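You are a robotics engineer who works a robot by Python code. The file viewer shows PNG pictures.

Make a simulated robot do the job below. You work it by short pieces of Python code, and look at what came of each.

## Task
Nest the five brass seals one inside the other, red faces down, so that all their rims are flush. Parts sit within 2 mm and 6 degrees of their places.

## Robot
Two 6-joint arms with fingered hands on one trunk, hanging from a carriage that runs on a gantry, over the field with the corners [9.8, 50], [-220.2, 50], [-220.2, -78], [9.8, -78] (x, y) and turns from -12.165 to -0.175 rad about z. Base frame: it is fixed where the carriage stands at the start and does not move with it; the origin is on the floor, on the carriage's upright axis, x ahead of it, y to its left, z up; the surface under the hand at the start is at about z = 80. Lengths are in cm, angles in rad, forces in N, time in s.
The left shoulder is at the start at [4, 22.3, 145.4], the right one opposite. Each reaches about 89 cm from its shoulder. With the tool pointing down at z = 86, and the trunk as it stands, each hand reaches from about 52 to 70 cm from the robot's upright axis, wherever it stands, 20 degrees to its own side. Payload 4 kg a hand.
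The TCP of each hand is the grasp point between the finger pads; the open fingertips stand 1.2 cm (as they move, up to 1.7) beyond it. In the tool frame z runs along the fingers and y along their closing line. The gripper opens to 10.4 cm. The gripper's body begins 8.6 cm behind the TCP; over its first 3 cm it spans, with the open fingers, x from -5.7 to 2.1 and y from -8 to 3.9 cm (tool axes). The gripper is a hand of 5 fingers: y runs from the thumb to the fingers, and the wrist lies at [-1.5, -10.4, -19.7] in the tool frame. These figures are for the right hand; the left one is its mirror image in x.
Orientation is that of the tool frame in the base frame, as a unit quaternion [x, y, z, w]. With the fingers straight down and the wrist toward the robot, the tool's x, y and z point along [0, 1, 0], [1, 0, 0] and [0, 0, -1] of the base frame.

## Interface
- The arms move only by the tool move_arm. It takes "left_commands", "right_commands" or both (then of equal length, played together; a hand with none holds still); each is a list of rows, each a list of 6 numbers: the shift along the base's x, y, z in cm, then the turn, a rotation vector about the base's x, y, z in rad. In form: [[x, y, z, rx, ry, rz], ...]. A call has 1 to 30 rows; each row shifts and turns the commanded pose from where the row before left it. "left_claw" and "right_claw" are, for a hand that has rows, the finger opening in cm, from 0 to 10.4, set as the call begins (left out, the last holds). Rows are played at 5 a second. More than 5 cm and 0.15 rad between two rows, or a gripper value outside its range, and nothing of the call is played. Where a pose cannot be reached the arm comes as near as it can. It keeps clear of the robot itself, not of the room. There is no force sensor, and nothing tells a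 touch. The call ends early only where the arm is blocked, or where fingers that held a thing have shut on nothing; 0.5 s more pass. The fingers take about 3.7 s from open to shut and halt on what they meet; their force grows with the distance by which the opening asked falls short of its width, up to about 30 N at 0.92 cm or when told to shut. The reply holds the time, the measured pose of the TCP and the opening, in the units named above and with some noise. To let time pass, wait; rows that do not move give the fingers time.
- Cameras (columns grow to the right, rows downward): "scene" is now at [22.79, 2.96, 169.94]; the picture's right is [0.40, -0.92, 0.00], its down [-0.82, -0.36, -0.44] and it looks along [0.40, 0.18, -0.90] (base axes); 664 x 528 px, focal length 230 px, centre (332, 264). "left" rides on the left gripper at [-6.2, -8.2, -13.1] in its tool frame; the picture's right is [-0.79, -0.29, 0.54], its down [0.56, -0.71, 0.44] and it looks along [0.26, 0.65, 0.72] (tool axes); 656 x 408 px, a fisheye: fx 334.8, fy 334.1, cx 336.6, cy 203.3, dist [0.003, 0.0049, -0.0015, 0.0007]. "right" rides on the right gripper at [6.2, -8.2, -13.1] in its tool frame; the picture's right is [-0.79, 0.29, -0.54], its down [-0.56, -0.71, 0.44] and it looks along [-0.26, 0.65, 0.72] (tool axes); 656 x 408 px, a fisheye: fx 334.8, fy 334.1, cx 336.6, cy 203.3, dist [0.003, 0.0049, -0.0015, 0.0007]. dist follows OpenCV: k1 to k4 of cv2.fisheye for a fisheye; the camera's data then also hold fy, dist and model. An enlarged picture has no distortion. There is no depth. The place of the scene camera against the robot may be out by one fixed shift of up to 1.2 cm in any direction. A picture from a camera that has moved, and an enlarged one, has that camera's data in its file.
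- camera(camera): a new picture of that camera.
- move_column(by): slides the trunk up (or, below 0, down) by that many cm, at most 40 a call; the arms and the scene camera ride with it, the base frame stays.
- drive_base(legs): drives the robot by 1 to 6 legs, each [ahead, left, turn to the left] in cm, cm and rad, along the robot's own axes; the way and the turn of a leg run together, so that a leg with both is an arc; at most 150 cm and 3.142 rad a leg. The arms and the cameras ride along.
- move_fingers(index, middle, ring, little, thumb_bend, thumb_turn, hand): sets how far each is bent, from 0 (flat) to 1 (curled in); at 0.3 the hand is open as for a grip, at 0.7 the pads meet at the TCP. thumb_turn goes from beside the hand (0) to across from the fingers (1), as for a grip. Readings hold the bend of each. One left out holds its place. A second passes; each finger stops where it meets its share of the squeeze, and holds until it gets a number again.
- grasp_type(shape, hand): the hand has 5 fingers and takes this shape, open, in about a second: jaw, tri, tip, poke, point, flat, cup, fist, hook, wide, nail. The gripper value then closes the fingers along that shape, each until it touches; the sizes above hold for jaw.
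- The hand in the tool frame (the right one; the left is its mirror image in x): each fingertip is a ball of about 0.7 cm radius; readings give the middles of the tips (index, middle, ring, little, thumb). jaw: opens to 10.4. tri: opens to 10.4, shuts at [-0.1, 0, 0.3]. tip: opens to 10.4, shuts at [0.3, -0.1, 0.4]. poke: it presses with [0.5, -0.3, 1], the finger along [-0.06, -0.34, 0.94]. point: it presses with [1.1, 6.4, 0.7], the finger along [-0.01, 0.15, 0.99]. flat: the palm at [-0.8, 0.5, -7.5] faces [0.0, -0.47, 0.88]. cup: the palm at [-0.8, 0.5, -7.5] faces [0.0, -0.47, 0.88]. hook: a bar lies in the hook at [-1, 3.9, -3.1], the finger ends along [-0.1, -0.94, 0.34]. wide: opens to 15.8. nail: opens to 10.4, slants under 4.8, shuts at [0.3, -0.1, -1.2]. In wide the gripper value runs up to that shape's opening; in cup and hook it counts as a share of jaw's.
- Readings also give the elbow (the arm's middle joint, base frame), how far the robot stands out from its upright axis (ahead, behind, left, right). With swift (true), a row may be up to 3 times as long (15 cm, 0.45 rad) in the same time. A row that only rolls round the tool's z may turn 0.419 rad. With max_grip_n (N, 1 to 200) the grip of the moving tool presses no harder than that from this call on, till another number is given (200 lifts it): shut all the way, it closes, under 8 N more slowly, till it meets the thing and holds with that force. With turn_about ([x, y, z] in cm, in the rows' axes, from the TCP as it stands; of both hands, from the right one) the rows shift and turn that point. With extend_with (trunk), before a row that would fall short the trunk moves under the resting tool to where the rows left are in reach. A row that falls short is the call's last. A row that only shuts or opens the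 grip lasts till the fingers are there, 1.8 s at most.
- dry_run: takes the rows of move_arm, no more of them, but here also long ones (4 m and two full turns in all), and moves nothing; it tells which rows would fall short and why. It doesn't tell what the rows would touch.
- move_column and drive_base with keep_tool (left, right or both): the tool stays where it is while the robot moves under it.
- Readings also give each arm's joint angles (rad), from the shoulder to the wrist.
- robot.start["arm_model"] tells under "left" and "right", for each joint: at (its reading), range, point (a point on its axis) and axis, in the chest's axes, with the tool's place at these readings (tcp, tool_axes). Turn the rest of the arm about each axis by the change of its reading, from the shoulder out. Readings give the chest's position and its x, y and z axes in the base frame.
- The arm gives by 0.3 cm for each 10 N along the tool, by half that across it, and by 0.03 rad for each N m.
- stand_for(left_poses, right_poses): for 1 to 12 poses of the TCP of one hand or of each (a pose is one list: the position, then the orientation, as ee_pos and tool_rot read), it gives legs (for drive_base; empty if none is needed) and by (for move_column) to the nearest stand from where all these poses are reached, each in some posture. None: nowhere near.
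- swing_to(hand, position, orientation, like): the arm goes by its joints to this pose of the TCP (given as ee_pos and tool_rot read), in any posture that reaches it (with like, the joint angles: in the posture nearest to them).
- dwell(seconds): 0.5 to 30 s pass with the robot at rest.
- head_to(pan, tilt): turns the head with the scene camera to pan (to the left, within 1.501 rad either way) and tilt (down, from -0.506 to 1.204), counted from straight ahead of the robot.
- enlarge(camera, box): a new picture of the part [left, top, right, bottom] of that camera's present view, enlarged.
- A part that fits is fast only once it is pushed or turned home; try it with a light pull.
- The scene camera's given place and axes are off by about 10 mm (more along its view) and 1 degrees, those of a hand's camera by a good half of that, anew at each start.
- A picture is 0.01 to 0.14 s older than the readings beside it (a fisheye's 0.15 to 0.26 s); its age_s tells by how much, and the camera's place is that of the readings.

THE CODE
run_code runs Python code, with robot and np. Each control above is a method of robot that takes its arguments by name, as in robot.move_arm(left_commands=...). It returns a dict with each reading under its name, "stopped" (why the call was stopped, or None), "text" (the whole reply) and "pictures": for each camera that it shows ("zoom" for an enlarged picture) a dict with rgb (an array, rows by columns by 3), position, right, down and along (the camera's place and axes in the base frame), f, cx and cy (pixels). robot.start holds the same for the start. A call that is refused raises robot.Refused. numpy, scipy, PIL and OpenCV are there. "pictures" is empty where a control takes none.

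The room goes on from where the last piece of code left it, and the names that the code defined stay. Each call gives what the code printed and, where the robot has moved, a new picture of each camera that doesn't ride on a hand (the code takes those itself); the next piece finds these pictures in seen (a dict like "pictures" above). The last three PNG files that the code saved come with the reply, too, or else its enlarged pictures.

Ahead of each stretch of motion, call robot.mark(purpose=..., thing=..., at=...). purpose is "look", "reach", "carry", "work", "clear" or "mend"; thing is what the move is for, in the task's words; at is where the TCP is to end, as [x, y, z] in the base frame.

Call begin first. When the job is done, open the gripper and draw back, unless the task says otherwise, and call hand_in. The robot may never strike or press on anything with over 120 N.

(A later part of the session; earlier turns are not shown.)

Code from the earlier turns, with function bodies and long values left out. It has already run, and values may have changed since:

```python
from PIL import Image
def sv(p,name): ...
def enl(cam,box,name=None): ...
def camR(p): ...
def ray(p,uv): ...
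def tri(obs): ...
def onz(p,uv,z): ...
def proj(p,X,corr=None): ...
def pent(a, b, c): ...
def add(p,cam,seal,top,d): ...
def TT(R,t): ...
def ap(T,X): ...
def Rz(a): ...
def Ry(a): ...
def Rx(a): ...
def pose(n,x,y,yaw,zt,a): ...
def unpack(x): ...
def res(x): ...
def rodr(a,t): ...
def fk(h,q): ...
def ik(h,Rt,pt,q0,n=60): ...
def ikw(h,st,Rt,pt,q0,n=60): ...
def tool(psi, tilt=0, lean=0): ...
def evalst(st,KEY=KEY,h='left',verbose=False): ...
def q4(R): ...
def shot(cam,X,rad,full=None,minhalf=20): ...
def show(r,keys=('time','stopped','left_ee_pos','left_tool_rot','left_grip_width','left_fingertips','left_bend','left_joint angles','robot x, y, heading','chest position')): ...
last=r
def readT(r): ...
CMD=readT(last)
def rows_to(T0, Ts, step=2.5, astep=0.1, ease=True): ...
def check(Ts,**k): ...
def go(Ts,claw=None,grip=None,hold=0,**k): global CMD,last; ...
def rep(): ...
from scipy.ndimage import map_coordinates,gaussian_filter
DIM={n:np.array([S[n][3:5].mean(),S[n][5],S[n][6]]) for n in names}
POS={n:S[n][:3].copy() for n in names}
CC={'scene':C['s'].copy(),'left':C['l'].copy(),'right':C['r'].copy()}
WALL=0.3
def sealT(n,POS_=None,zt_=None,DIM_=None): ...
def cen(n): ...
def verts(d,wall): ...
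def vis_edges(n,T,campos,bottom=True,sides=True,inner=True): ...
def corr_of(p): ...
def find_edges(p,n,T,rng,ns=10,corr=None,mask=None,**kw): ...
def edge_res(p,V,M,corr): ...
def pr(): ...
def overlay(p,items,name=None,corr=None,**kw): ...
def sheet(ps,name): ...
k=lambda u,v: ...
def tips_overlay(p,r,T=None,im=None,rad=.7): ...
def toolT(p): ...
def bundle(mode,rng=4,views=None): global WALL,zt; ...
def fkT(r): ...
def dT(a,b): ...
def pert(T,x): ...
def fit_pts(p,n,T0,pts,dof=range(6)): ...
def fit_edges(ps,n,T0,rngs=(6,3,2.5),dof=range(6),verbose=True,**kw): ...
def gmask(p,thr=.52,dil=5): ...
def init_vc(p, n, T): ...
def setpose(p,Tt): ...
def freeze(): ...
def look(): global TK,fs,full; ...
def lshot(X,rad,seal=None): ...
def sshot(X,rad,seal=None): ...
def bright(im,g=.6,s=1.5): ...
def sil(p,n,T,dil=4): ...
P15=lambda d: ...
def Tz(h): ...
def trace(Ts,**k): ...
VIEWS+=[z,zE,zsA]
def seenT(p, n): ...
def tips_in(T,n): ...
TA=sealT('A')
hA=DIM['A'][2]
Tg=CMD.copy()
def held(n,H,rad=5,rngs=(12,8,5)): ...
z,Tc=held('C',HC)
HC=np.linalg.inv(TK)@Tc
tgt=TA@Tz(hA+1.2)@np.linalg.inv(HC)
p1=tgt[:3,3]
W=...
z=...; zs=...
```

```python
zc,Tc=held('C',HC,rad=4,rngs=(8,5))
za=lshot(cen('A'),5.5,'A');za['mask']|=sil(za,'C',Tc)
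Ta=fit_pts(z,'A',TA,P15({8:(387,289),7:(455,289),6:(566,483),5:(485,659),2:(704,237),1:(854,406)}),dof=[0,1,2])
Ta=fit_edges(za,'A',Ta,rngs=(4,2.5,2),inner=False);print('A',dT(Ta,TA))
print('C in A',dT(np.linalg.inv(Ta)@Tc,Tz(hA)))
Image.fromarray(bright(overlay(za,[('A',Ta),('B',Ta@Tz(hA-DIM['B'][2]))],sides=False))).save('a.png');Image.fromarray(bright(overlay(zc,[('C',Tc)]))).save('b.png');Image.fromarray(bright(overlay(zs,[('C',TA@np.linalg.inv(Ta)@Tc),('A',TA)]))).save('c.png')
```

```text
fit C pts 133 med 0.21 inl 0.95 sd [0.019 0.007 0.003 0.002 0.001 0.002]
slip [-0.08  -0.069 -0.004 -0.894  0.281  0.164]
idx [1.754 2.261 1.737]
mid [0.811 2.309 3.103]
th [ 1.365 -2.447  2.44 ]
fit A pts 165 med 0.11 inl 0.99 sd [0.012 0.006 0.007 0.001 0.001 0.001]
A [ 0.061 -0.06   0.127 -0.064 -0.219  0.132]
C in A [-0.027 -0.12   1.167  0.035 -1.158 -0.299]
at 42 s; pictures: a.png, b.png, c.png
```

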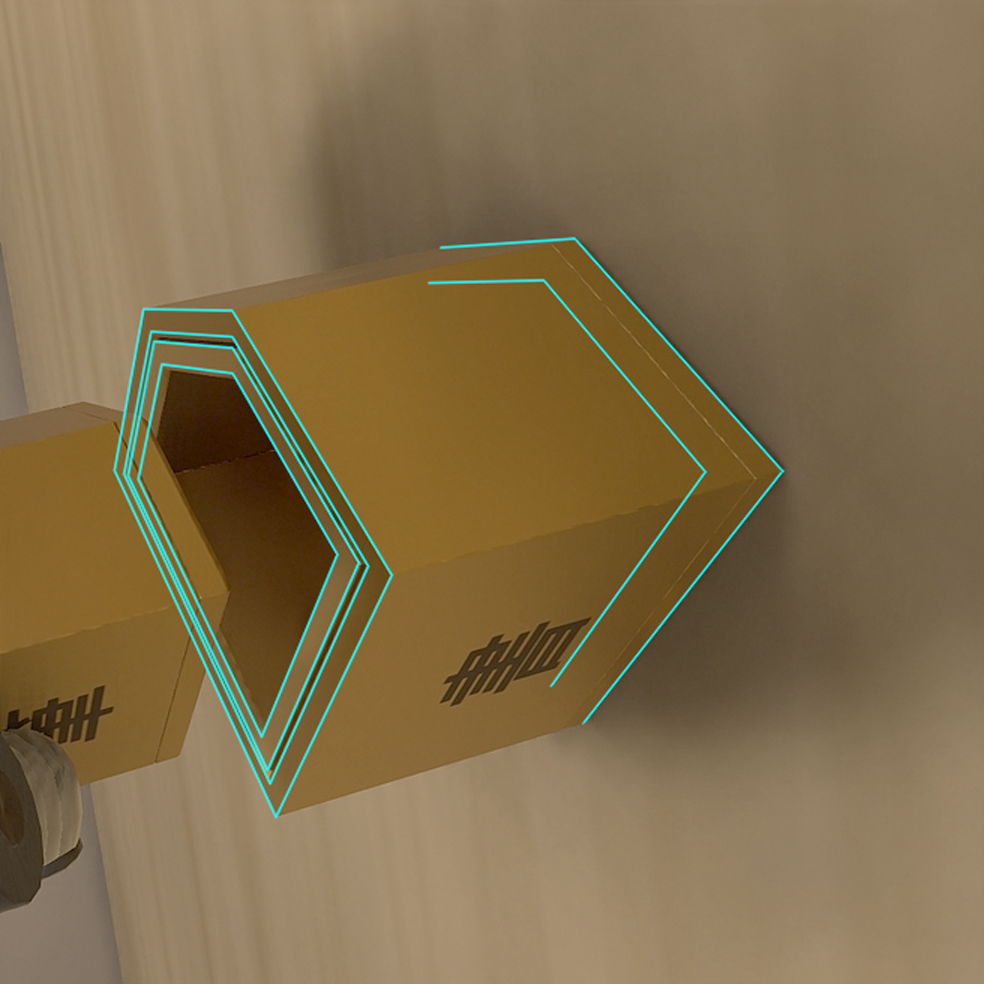

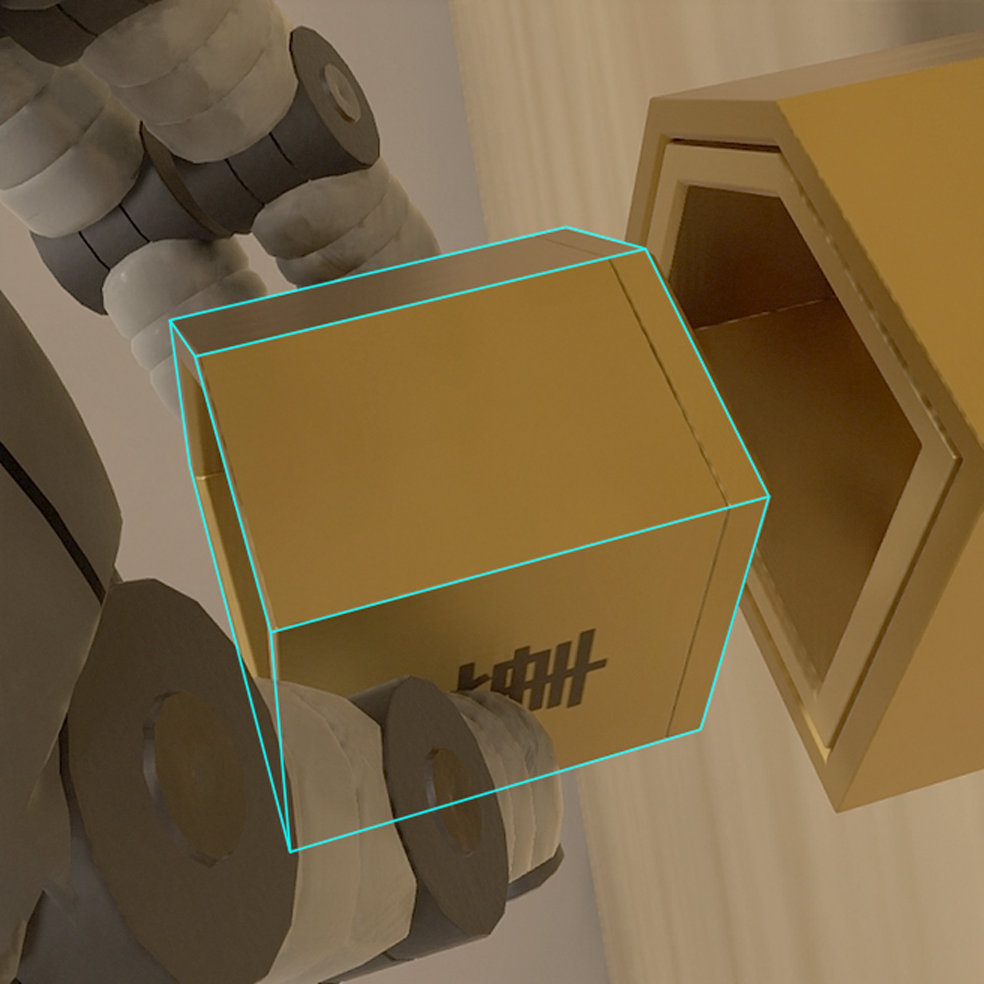

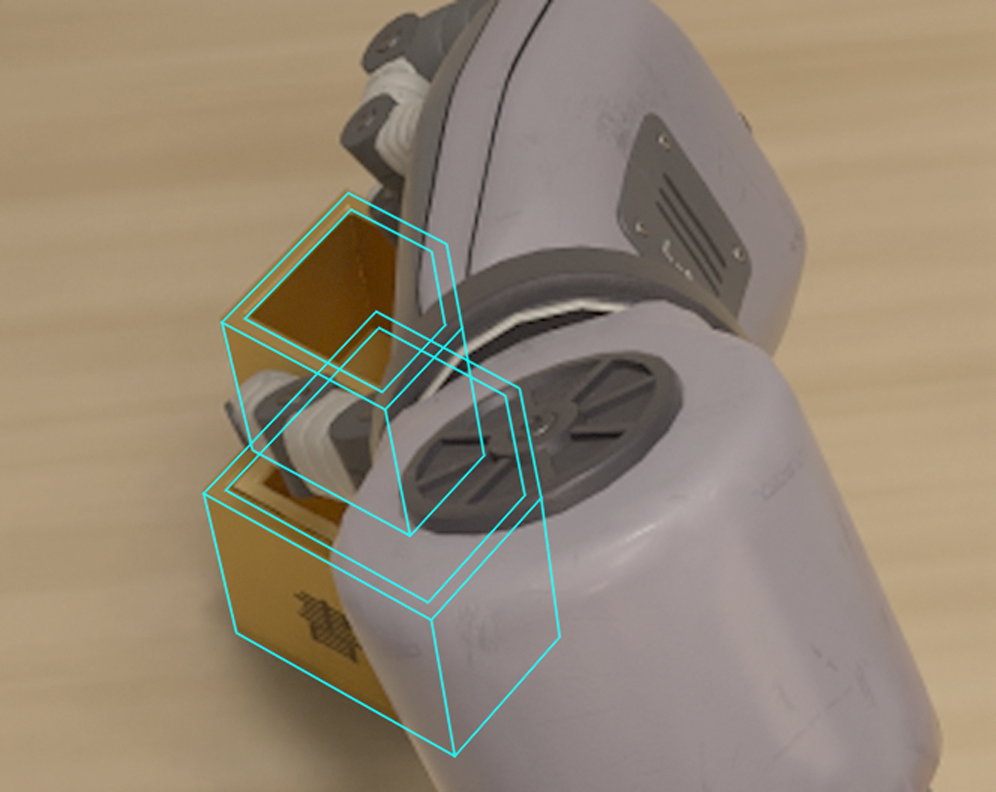

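```python
def remeasure(n,H,Ta,rad=4,big=(10,7,4)):
    look();zc,Tc=held(n,H,rad=rad,rngs=(7,5))
    za=lshot(cen('A'),5.5,'A');za['mask']|=sil(za,n,Tc)
    Ta=fit_edges(za,'A',Ta,rngs=big,dof=[0,1,2],inner=False,verbose=False);Ta=fit_edges(za,'A',Ta,rngs=(3,2),inner=False);print('A',dT(Ta,TA))
    e=dT(np.linalg.inv(Ta)@Tc,Tz(hA));print(n,'in A',e)
    Image.fromarray(bright(overlay(za,[('A',Ta)],inner=False))).save('a.png');Image.fromarray(bright(overlay(zc,[(n,Tc)]))).save('b.png')
    return Tc,Ta,e
HC=np.linalg.inv(TK)@Tc;K=np.linalg.inv(Tc)@CMD
r=go([Ta@Tz(hA+.3)@K],step=.35)
Tc,Ta,e=remeasure('C',HC,Ta)
if np.abs(e[:2]).max()<.16 and np.abs(e[3:]).max()<1.2:
    HC=np.linalg.inv(TK)@Tc;K=np.linalg.inv(Tc)@CMD
    r=go([Ta@Tz(hA+.1)@K,Ta@Tz(hA-1.0)@K],step=.3)
    Tc,Ta,e=remeasure('C',HC,Ta)
```

```text
rows 3 err 0.01 margin 0.67 maxdq 0.03 smin 6.9 [ 0.371  0.264  1.044 -0.836 -0.91   0.192]
t 43.2 pos [87.86  3.78 87.49] dpos [-0.041  0.073  0.147] drot [-0.033  0.503  0.037] w 2.78 tips [[-0.69, 1.99, 0.41], [0.97, 2.01, 0.41], [0.03, -2.73, 0.28]] chest [9.06, 14.05, 131.36] q [0.368, 0.267, 0.0, 1.052, -0.819, -0.915, 0.178]
fk-cmd [-0.012  0.187 -0.006  0.038  0.466 -0.037] cam-fk [-0.193 -0.065  0.142 -0.162 -0.116 -0.12 ]
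fit C pts 137 med 0.18 inl 0.96 sd [0.019 0.007 0.003 0.002 0.001 0.002]
slip [-0.001  0.003 -0.001 -0.002  0.029  0.003]
idx [1.756 2.263 1.739]
mid [0.814 2.311 3.105]
th [ 1.367 -2.445  2.44 ]
fit A pts 154 med 0.08 inl 0.99 sd [0.012 0.006 0.007 0.001 0.002 0.001]
A [-0.024 -0.062 -0.019 -0.079 -0.042  0.211]
C in A [-0.058 -0.057  0.341 -0.147  0.037  0.216]
rows 6 err 0.01 margin 0.66 maxdq 0.02 smin 6.6 [ 0.374  0.259  0.991 -0.871 -0.874  0.241]
t 44.6 pos [87.91  3.78 86.28] dpos [0.006 0.152 0.277] drot [0.026 0.    0.102] w 2.77 tips [[-0.69, 1.99, 0.41], [0.97, 2.01, 0.41], [0.03, -2.88, 0.34]] chest [9.06, 14.07, 131.36] q [0.375, 0.26, 0.0, 0.993, -0.871, -0.88, 0.239]
fk-cmd [ 0.014  0.092  0.111  0.162 -0.032  0.21 ] cam-fk [-0.069  0.092  0.149 -0.102 -0.074 -0.038]
fit C pts 91 med 0.24 inl 0.95 sd [0.035 0.012 0.003 0.002 0.001 0.002]
slip [ 0.014  0.034  0.01   0.437 -0.009 -0.337]
idx [1.768 2.266 1.739]
mid [0.817 2.301 3.1  ]
th [ 1.351 -2.598  2.382]
fit A pts 123 med 0.08 inl 0.98 sd [0.017 0.008 0.008 0.002 0.004 0.001]
A [ 0.113 -0.043 -0.071  0.154 -0.372  0.271]
C in A [ 0.082 -0.002 -0.823 -0.072  0.364 -0.155]
at 45 s; pictures: scene, a.png, b.png
```

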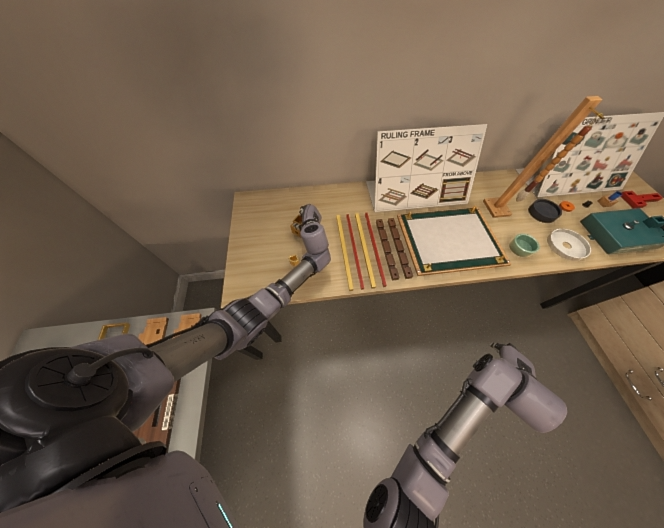

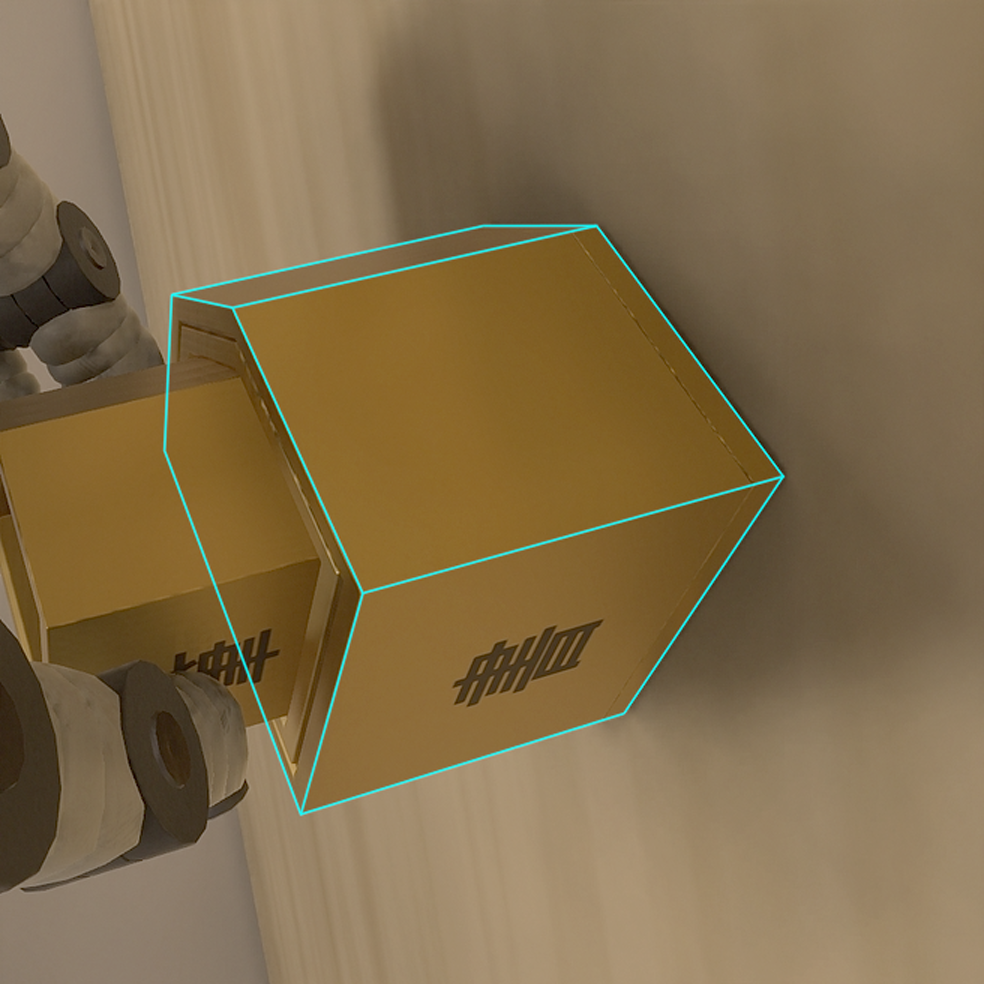

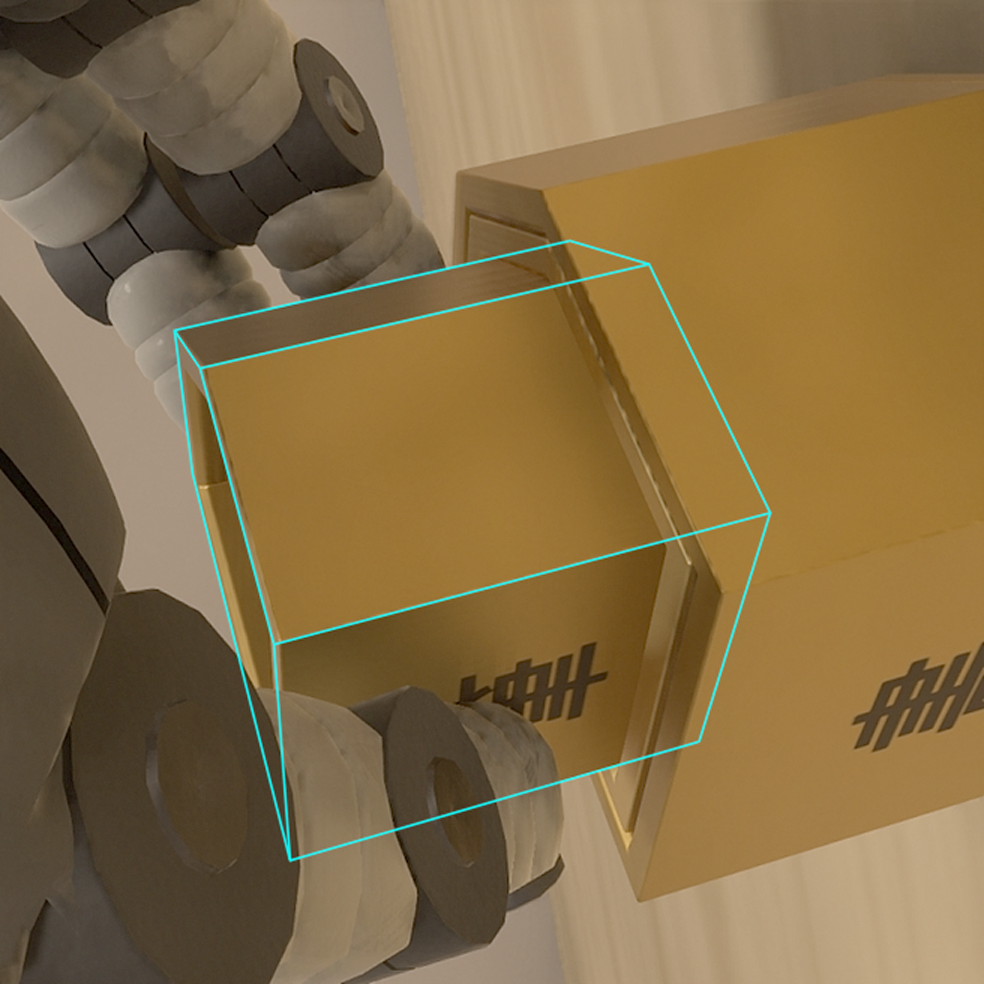

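```python
Tg=CMD.copy();Tg[2,3]-=.22
r=go([Tg])
robot.mark(purpose='clear',thing='third brass seal',at=(CMD[:3,3]+[-2,0,3]).tolist())
r=go([CMD],claw=5.0,hold=2)
look();z=lshot(cen('A')+[0,0,1.5],5.5,'A');zs=sshot(cen('A')+[0,0,2],6,'A')
Image.fromarray(bright(z['rgb'])).save('a.png');overlay(zs,[('A',TA)],'b.png');
```

```text
rows 1 err 0.00 margin 0.66 maxdq 0.01 smin 6.5 [ 0.375  0.259  0.982 -0.877 -0.869  0.249]
t 44.9 pos [87.96  3.74 86.26] dpos [0.056 0.112 0.477] drot [-0.051 -0.205  0.165] w 2.77 tips [[-0.69, 1.99, 0.41], [0.97, 2.01, 0.41], [0.03, -2.88, 0.34]] chest [9.09, 14.06, 131.37] q [0.375, 0.26, 0.0, 0.99, -0.878, -0.874, 0.246]
rows 1 err 0.00 margin 0.66 maxdq 0.01 smin 6.5 [ 0.375  0.259  0.982 -0.877 -0.869  0.249]
t 46.7 pos [87.85  3.78 85.9 ] dpos [-0.054  0.152  0.117] drot [0.076 0.134 0.173] w 5.09 tips [[-0.82, 3.17, 0.36], [1.02, 3.22, 0.37], [-0.01, -3.45, 0.25]] chest [9.08, 14.06, 131.36] q [0.374, 0.26, 0.0, 0.986, -0.874, -0.873, 0.248]
fk-cmd [-0.006  0.105  0.055 -0.015  0.02   0.151] cam-fk [ 0.044  0.127  0.143  0.044  0.054 -0.091]
at 47 s; pictures: scene, a.png, b.png
```

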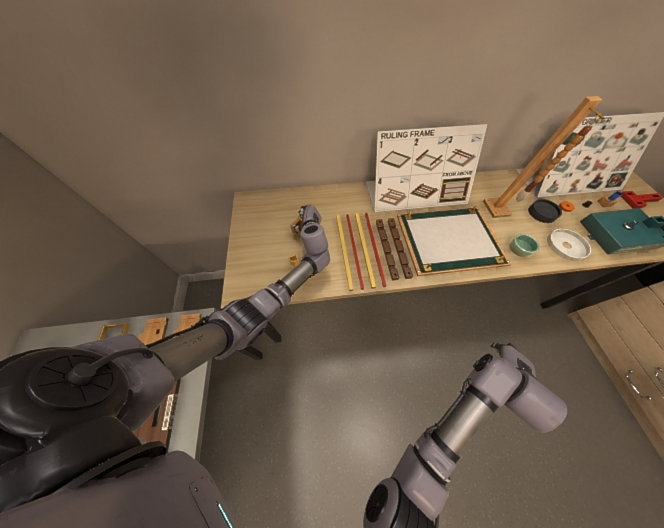

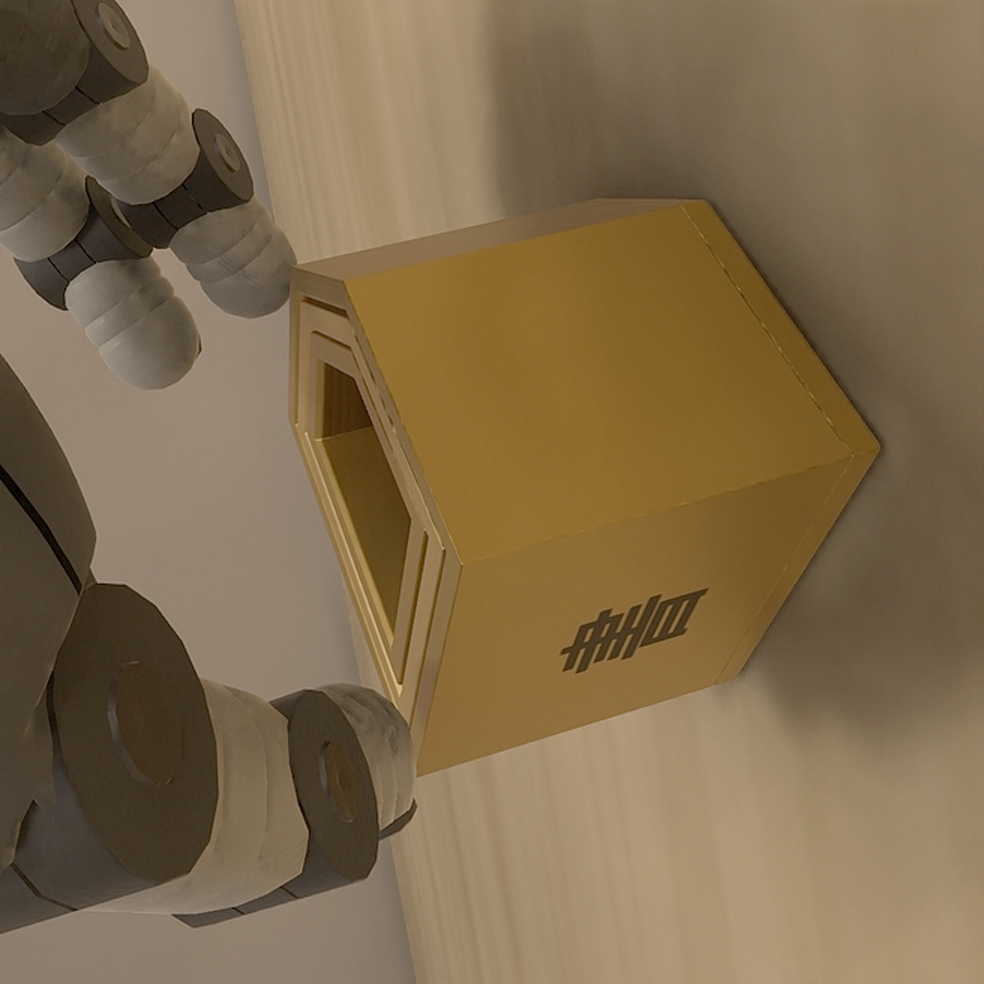

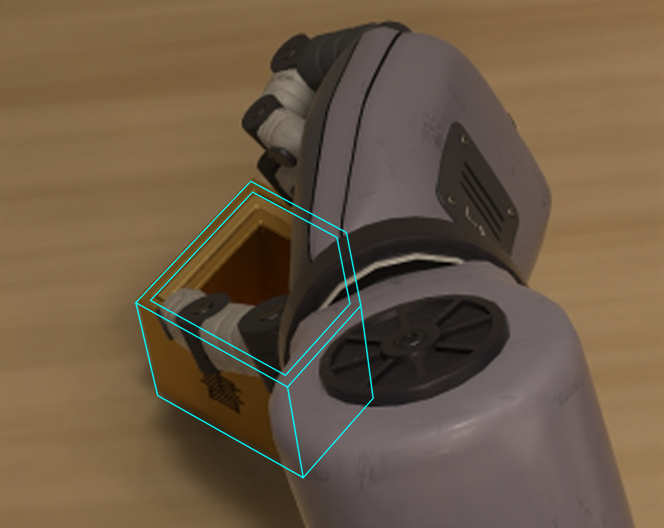

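```python
TD=sealT('D');psiD=np.degrees(POS['D'][2])-180;RD=tool(psiD);gD=ap(TD,[-.15,-.15,DIM['D'][2]-.42]);print(gD)
p0=CMD[:3,3]
W=[TT(CMD[:3,:3],p0+[0,0,1.2]),TT(tool(-52,36),p0+[-4,.8,2.8]),TT(tool(-66,10),[76.5,6.5,87.8]),TT(RD,gD+[0,0,2.8])]
robot.mark(purpose='reach',thing='fourth brass seal',at=gD.tolist())
r=go(W,step=1.8,astep=.11)
look();z=lshot(cen('D'),4,'D');zs=sshot(cen('A'),5,'A')
Td=fit_edges(z,'D',TD,rngs=(22,14,9,5),dof=[0,1],inner=False,verbose=False);Td=fit_edges(z,'D',Td,rngs=(5,3,2),dof=[0,1,2,5]);print(dT(Td,TD))
Image.fromarray(bright(overlay(z,[('D',Td)]))).save('a.png');overlay(zs,[('A',TA)],'b.png');
```

```text
[73.065  7.202 82.83 ]
rows 13 err 0.02 margin 0.66 maxdq 0.18 smin 6.7 [-0.168  0.863  1.797  0.979 -0.918 -0.221]
t 49.8 pos [73.12  7.15 85.66] dpos [ 0.055 -0.052  0.03 ] drot [-0.262  0.191 -0.169] w 5.0 tips [[-0.82, 3.17, 0.36], [1.02, 3.22, 0.37], [0.01, -3.28, 0.28]] chest [9.07, 14.06, 131.36] q [-0.164, 0.866, 0.0, 1.791, 0.991, -0.915, -0.229]
fk-cmd [ 0.153 -0.022  0.057 -0.224  0.097 -0.121] cam-fk [-0.089  0.123 -0.018  0.082  0.071 -0.073]
fit D pts 251 med 0.36 inl 0.89 sd [0.008 0.006 0.017 0.002]
[-0.197 -0.115  0.081  0.     0.     0.409]
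at 50 s; pictures: scene, a.png, b.png
```

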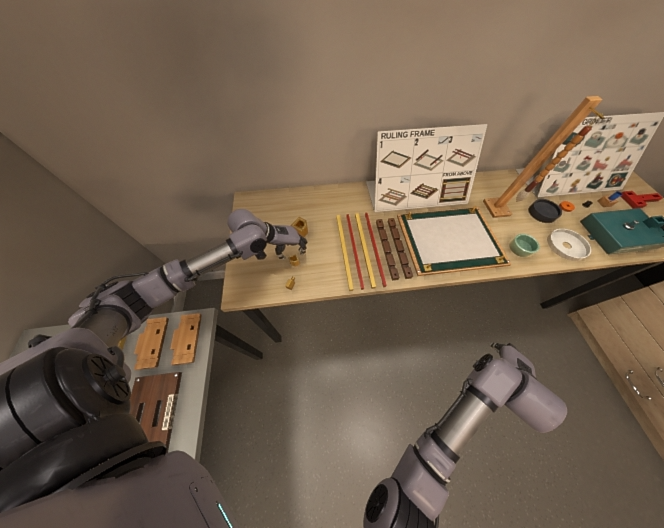

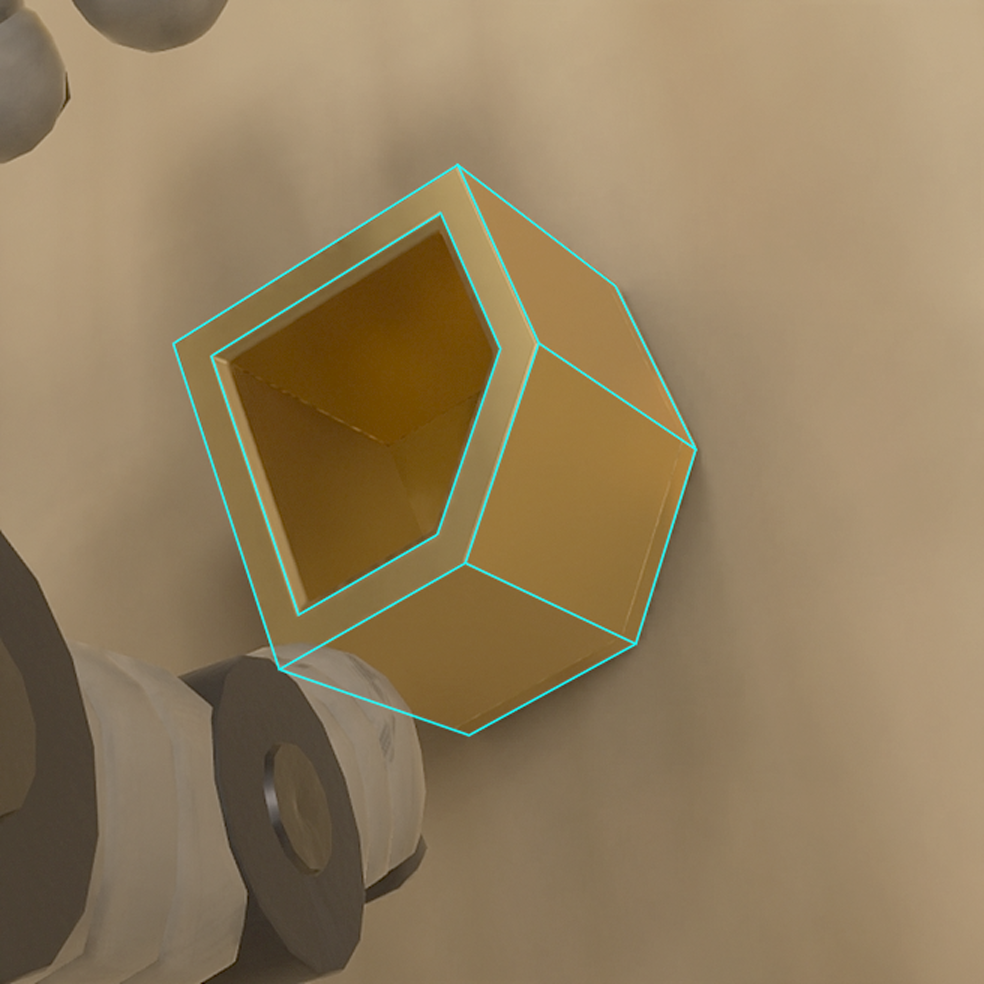

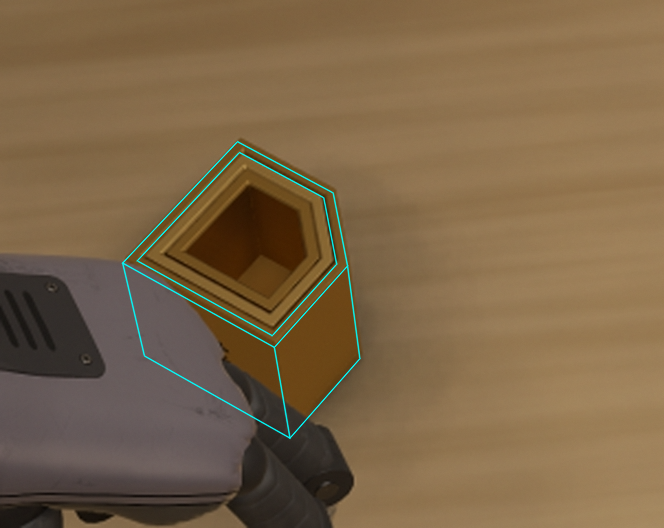

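```python
z['M']=find_edges(z,'D',Td,2,mask=z['mask']);init_vc(z,'D',Td);VIEWS.append(z);o=bundle('e',2.5);Td=seenT(z,'D');TD=sealT('D');print(CC['left'],DIM)
TA=fit_edges(zs,'A',sealT('A'),rngs=(5,3),dof=[0,1,5],inner=False);print('A moved',dT(TA,sealT('A')))
gD=ap(Td,[-.15,-.15,DIM['D'][2]-.42])-[.07,.08,.05];RD=tool(psiD+.4)
r=go([TT(RD,gD)],step=.7,hold=1)
look();z=lshot(cen('D'),4,'D')
Td=fit_edges(z,'D',Td,rngs=(18,12,8,5),dof=[0,1],inner=False,verbose=False);Td=fit_edges(z,'D',Td,rngs=(5,3,2),dof=[0,1,2,5]);print(dT(Td,TD))
e=ap(np.linalg.inv(Td),TK[:3,3])-[-.15,-.15,DIM['D'][2]-.42];print('err',e);tips_in(Td,'D')
Image.fromarray(bright(overlay(z,[('D',Td)]))).save('a.png')
if np.abs(e).max()<.15:
    r=go([CMD],claw=0,grip=16,hold=14)
    H=np.linalg.inv(TK)@Td;look();z,Td=held('D',H,rad=4);HD=np.linalg.inv(TK)@Td
    Image.fromarray(bright(overlay(z,[('D',Td)]))).save('b.png')
```

```text
e n 3206 rms 0.3122666021082623
[ 0.178 -0.118  0.418 -0.006  0.005 -0.013] {'A': array([5.589, 1.996, 4.522]), 'B': array([4.727, 1.749, 4.136]), 'C': array([3.868, 1.502, 3.696]), 'D': array([2.999, 1.24 , 3.313]), 'E': array([2.146, 0.996, 2.908])}
fit A pts 98 med 0.12 inl 0.98 sd [0.007 0.005 0.003]
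A moved [ 0.157 -0.081  0.     0.     0.    -0.341]
rows 5 err 0.02 margin 0.72 maxdq 0.02 smin 7.3 [-0.143  0.777  1.733  0.937 -0.918 -0.285]
t 51.3 pos [72.86  7.09 83.09] dpos [0.045 0.085 0.246] drot [-0.149  0.208  0.015] w 5.0 tips [[-0.82, 3.17, 0.36], [1.02, 3.22, 0.37], [0.01, -3.28, 0.28]] chest [9.09, 14.06, 131.36] q [-0.14, 0.782, 0.0, 1.728, 0.948, -0.916, -0.288]
fk-cmd [ 0.176  0.044  0.081 -0.138  0.147  0.066] cam-fk [-0.004  0.077 -0.007  0.026  0.018 -0.005]
fit D pts 106 med 0.33 inl 0.95 sd [0.013 0.008 0.019 0.004]
[-0.205 -0.082  0.057 -0.166  0.224  0.135]
err [-0.107 -0.111  0.026]
idx [-1.932  0.543  2.557]
mid [-1.973 -1.297  2.55 ]
th [ 4.522 -0.256  2.638]
rows 1 err 0.00 margin 0.78 maxdq 0.01 smin 7.4 [-0.142  0.777  1.733  0.938 -0.918 -0.285]
t 56.0 pos [72.85  7.07 83.09] dpos [0.035 0.065 0.246] drot [-0.149  0.208  0.015] w 2.45 tips [[-0.69, 1.63, 0.45], [1.08, 1.67, 0.31], [0.05, -2.41, 0.35]] chest [9.08, 14.05, 131.36] q [-0.141, 0.782, 0.0, 1.73, 0.948, -0.915, -0.288]
fk-cmd [ 0.13   0.001  0.108 -0.212  0.112 -0.004] cam-fk [ 0.032  0.104 -0.032  0.072  0.054  0.069]
fit D pts 113 med 0.18 inl 0.89 sd [0.016 0.02  0.022 0.006 0.003 0.005]
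slip [ 0.724 -0.497 -0.974 -0.193 -0.251  0.784]
idx [0.298 0.966 3.438]
mid [ 0.242 -0.804  3.575]
th [4.331 0.19  3.556]
at 56 s; pictures: scene, a.png, b.png
```

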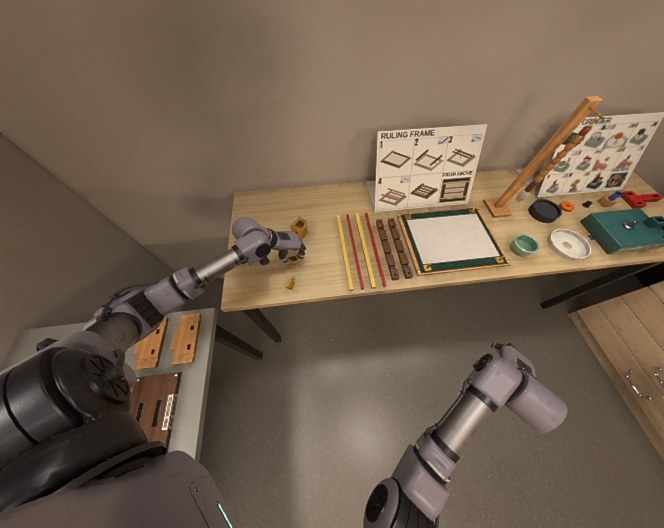

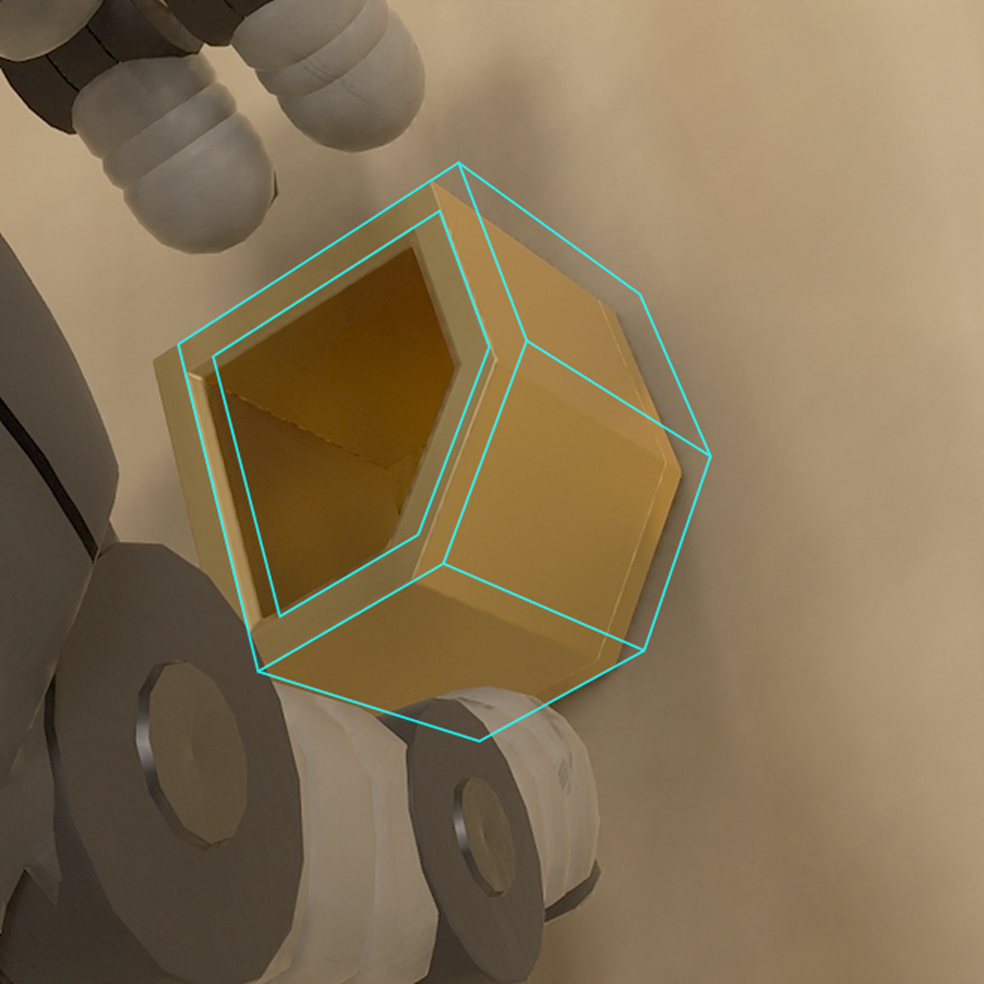

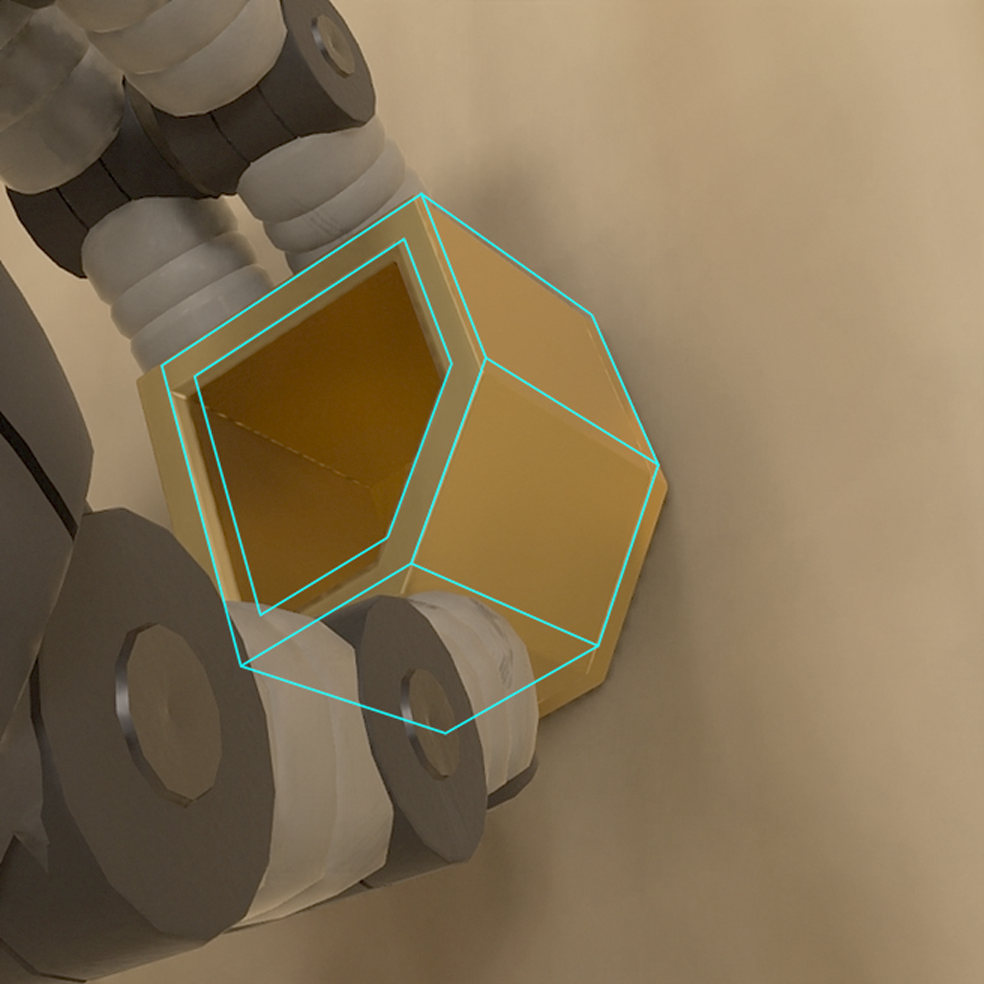

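```python
Td=fit_pts(z,'D',TD,P15({5:(136,379),9:(417,200),8:(481,376),7:(402,594),2:(603,683),3:(668,485)}),dof=[0,1,2,5])
Td=fit_edges(z,'D',Td,rngs=(3,2));print(dT(Td,TD));tips_in(Td,'D');HD=np.linalg.inv(TK)@Td
zs=sshot(cen('D'),5,'D');overlay(zs,[('D',TD)],'a.png')
Image.fromarray(bright(tips_overlay(z,last,im=overlay(z,[('D',Td)])))).save('b.png')
```

```text
fit D pts 187 med 0.28 inl 0.86 sd [0.012 0.011 0.016 0.002 0.002 0.003]
[-0.046 -0.043  0.097 -0.168  0.416  0.955]
idx [-0.394  0.677  2.455]
mid [-0.452 -1.092  2.604]
th [ 3.639 -0.106  2.549]
at 56 s; pictures: a.png, b.png
```

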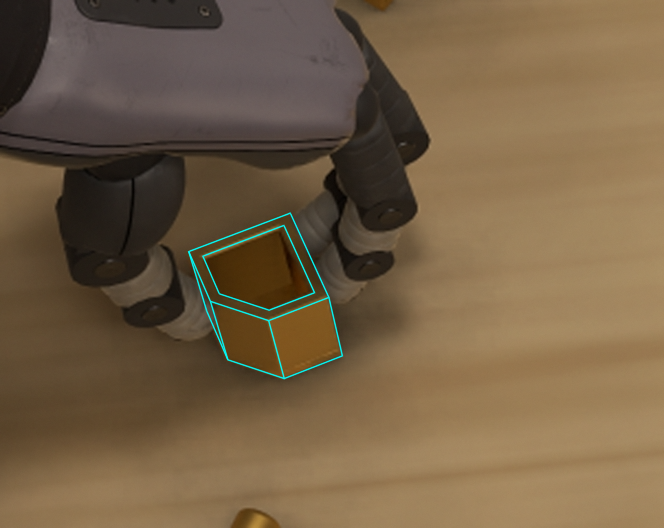

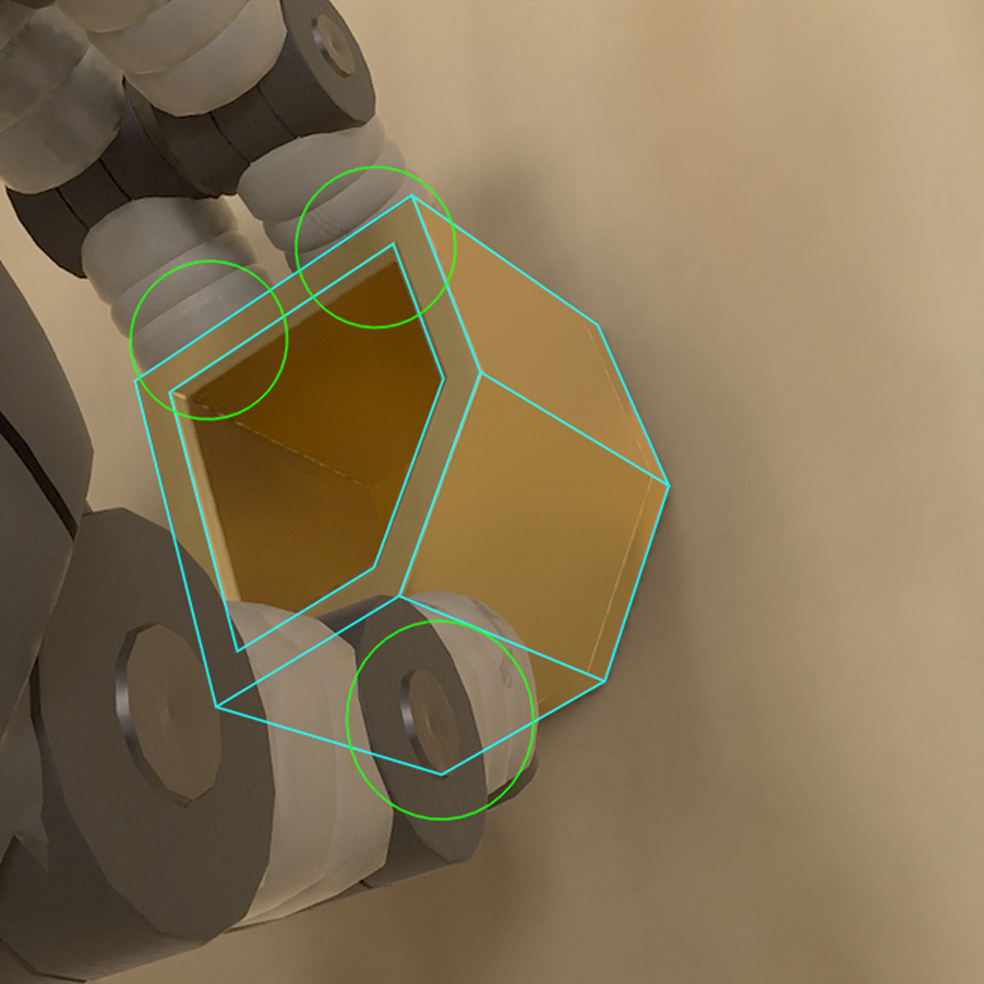

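```python
def coarse(p,n,T,R=30,**kw):
    g=gaussian_filter(p['rgb'].astype(float),(1.5,1.5,0));gy,gx=np.gradient(g,axis=(0,1));H_,W_=g.shape[:2]
    U=proj(p,ap(T,verts(DIM[n],WALL)),corr_of(p));sc=np.zeros((2*R+1,2*R+1))
    for i,j in vis_edges(n,T,p['position'],**kw):
        d=U[j]-U[i];L=np.linalg.norm(d);nn=np.array([-d[1],d[0]])/L
        G=np.minimum(np.linalg.norm(gx*nn[0]+gy*nn[1],axis=2),4.)
        if p.get('mask') is not None: G=np.where(p['mask'],0.7,G)
        G=np.pad(G,R)
        for u in np.linspace(.05,.95,max(2,int(L/6))):
            x,y=(U[i]+u*d).astype(int)
            if 0<=x<W_ and 0<=y<H_: sc+=G[y:y+2*R+1,x:x+2*R+1]
    dv,du=np.array(np.unravel_index(np.argmax(gaussian_filter(sc,1)),sc.shape))-R
    Rc=camR(p);zc=(ap(T,[0,0,DIM[n][2]/2])-p['position']);dep=zc@Rc[:,2];w=zc+Rc@np.array([du,dv,0])*dep/p['f']
    T=T.copy();T[:3,3]+=w-zc;return T
def held(n,H,rad=4,rngs=None,**kw):
    z=lshot(ap(TK@H,[0,0,DIM[n][2]/2]),rad,n);T=coarse(z,n,TK@H,25,**kw);T=fit_edges(z,n,T,rngs=(6,4,3,2),**kw);print('slip',dT(T,TK@H));tips_in(T,n);return z,T
def remeasure(n,H,Ta,rad=4,**kw):
    global za,zc
    look();zc,Tc=held(n,H,rad=rad,**kw)
    za=lshot(cen('A')+[0,0,1],5.5,'A');za['mask']|=sil(za,n,Tc)
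    Ta=coarse(za,'A',Ta,25,inner=False);Ta=fit_edges(za,'A',Ta,rngs=(4,3,2),inner=False);print('A',dT(Ta,TA))
    e=dT(np.linalg.inv(Ta)@Tc,Tz(hA));print(n,'in A',e)
    Image.fromarray(bright(overlay(za,[('A',Ta)],inner=False))).save('a.png');Image.fromarray(bright(overlay(zc,[(n,Tc)]))).save('b.png')
    zs=sshot(cen('A')+[0,0,3],6,n);Image.fromarray(bright(overlay(zs,[(n,TA@np.linalg.inv(Ta)@Tc),('A',TA)],inner=False))).save('c.png')
    return Tc,Ta,e
tgt=TA@Tz(hA+1.2)@np.linalg.inv(HD);tgt[:3,3]+=[-.05,.1,.1];p1=tgt[:3,3];p0=CMD[:3,3]
W=[TT(CMD[:3,:3],p0+[0,0,1.5]),TT(tool(-55),p0+[2,-.4,4.8]),TT(tool(-15),p0+[7,-1.4,6.4]),TT(tool(28),p1+[-2.5,.5,.6]),tgt]
robot.mark(purpose='carry',thing='fourth brass seal',at=(p1-[0,0,3]).tolist())
r=go(W,step=1.3,astep=.12,hold=1)
Td,Ta,e=remeasure('D',HD,TA)
```

```text
rows 22 err 0.01 margin 0.48 maxdq 0.14 smin 6.3 [ 0.713  0.325  0.793 -0.405 -1.526  1.563]
t 60.8 pos [87.89  4.22 88.73] dpos [0.119 0.144 0.052] drot [ 0.04  -0.239 -0.226] w 2.44 tips [[-0.69, 1.63, 0.45], [1.08, 1.67, 0.31], [0.05, -2.41, 0.35]] chest [9.1, 14.05, 131.36] q [0.712, 0.326, 0.0, 0.794, -0.405, -1.524, 1.56]
fk-cmd [ 0.043  0.099 -0.017  0.114  0.001 -0.175] cam-fk [-0.046 -0.044  0.086 -0.085 -0.164  0.044]
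fit D pts 191 med 0.18 inl 0.87 sd [0.006 0.016 0.018 0.003 0.002 0.003]
slip [-0.011  0.004 -0.032 -0.068  0.292  0.109]
idx [-0.385  0.683  2.497]
mid [-0.447 -1.086  2.641]
th [ 3.646 -0.108  2.572]
fit A pts 148 med 0.11 inl 0.98 sd [0.006 0.01  0.02  0.002 0.002 0.002]
A [0.099 0.14  0.057 0.104 0.139 1.708]
D in A [ 0.021 -0.153  1.193 -0.081 -0.14  -1.775]
at 61 s; pictures: scene, a.png, b.png, c.png
```

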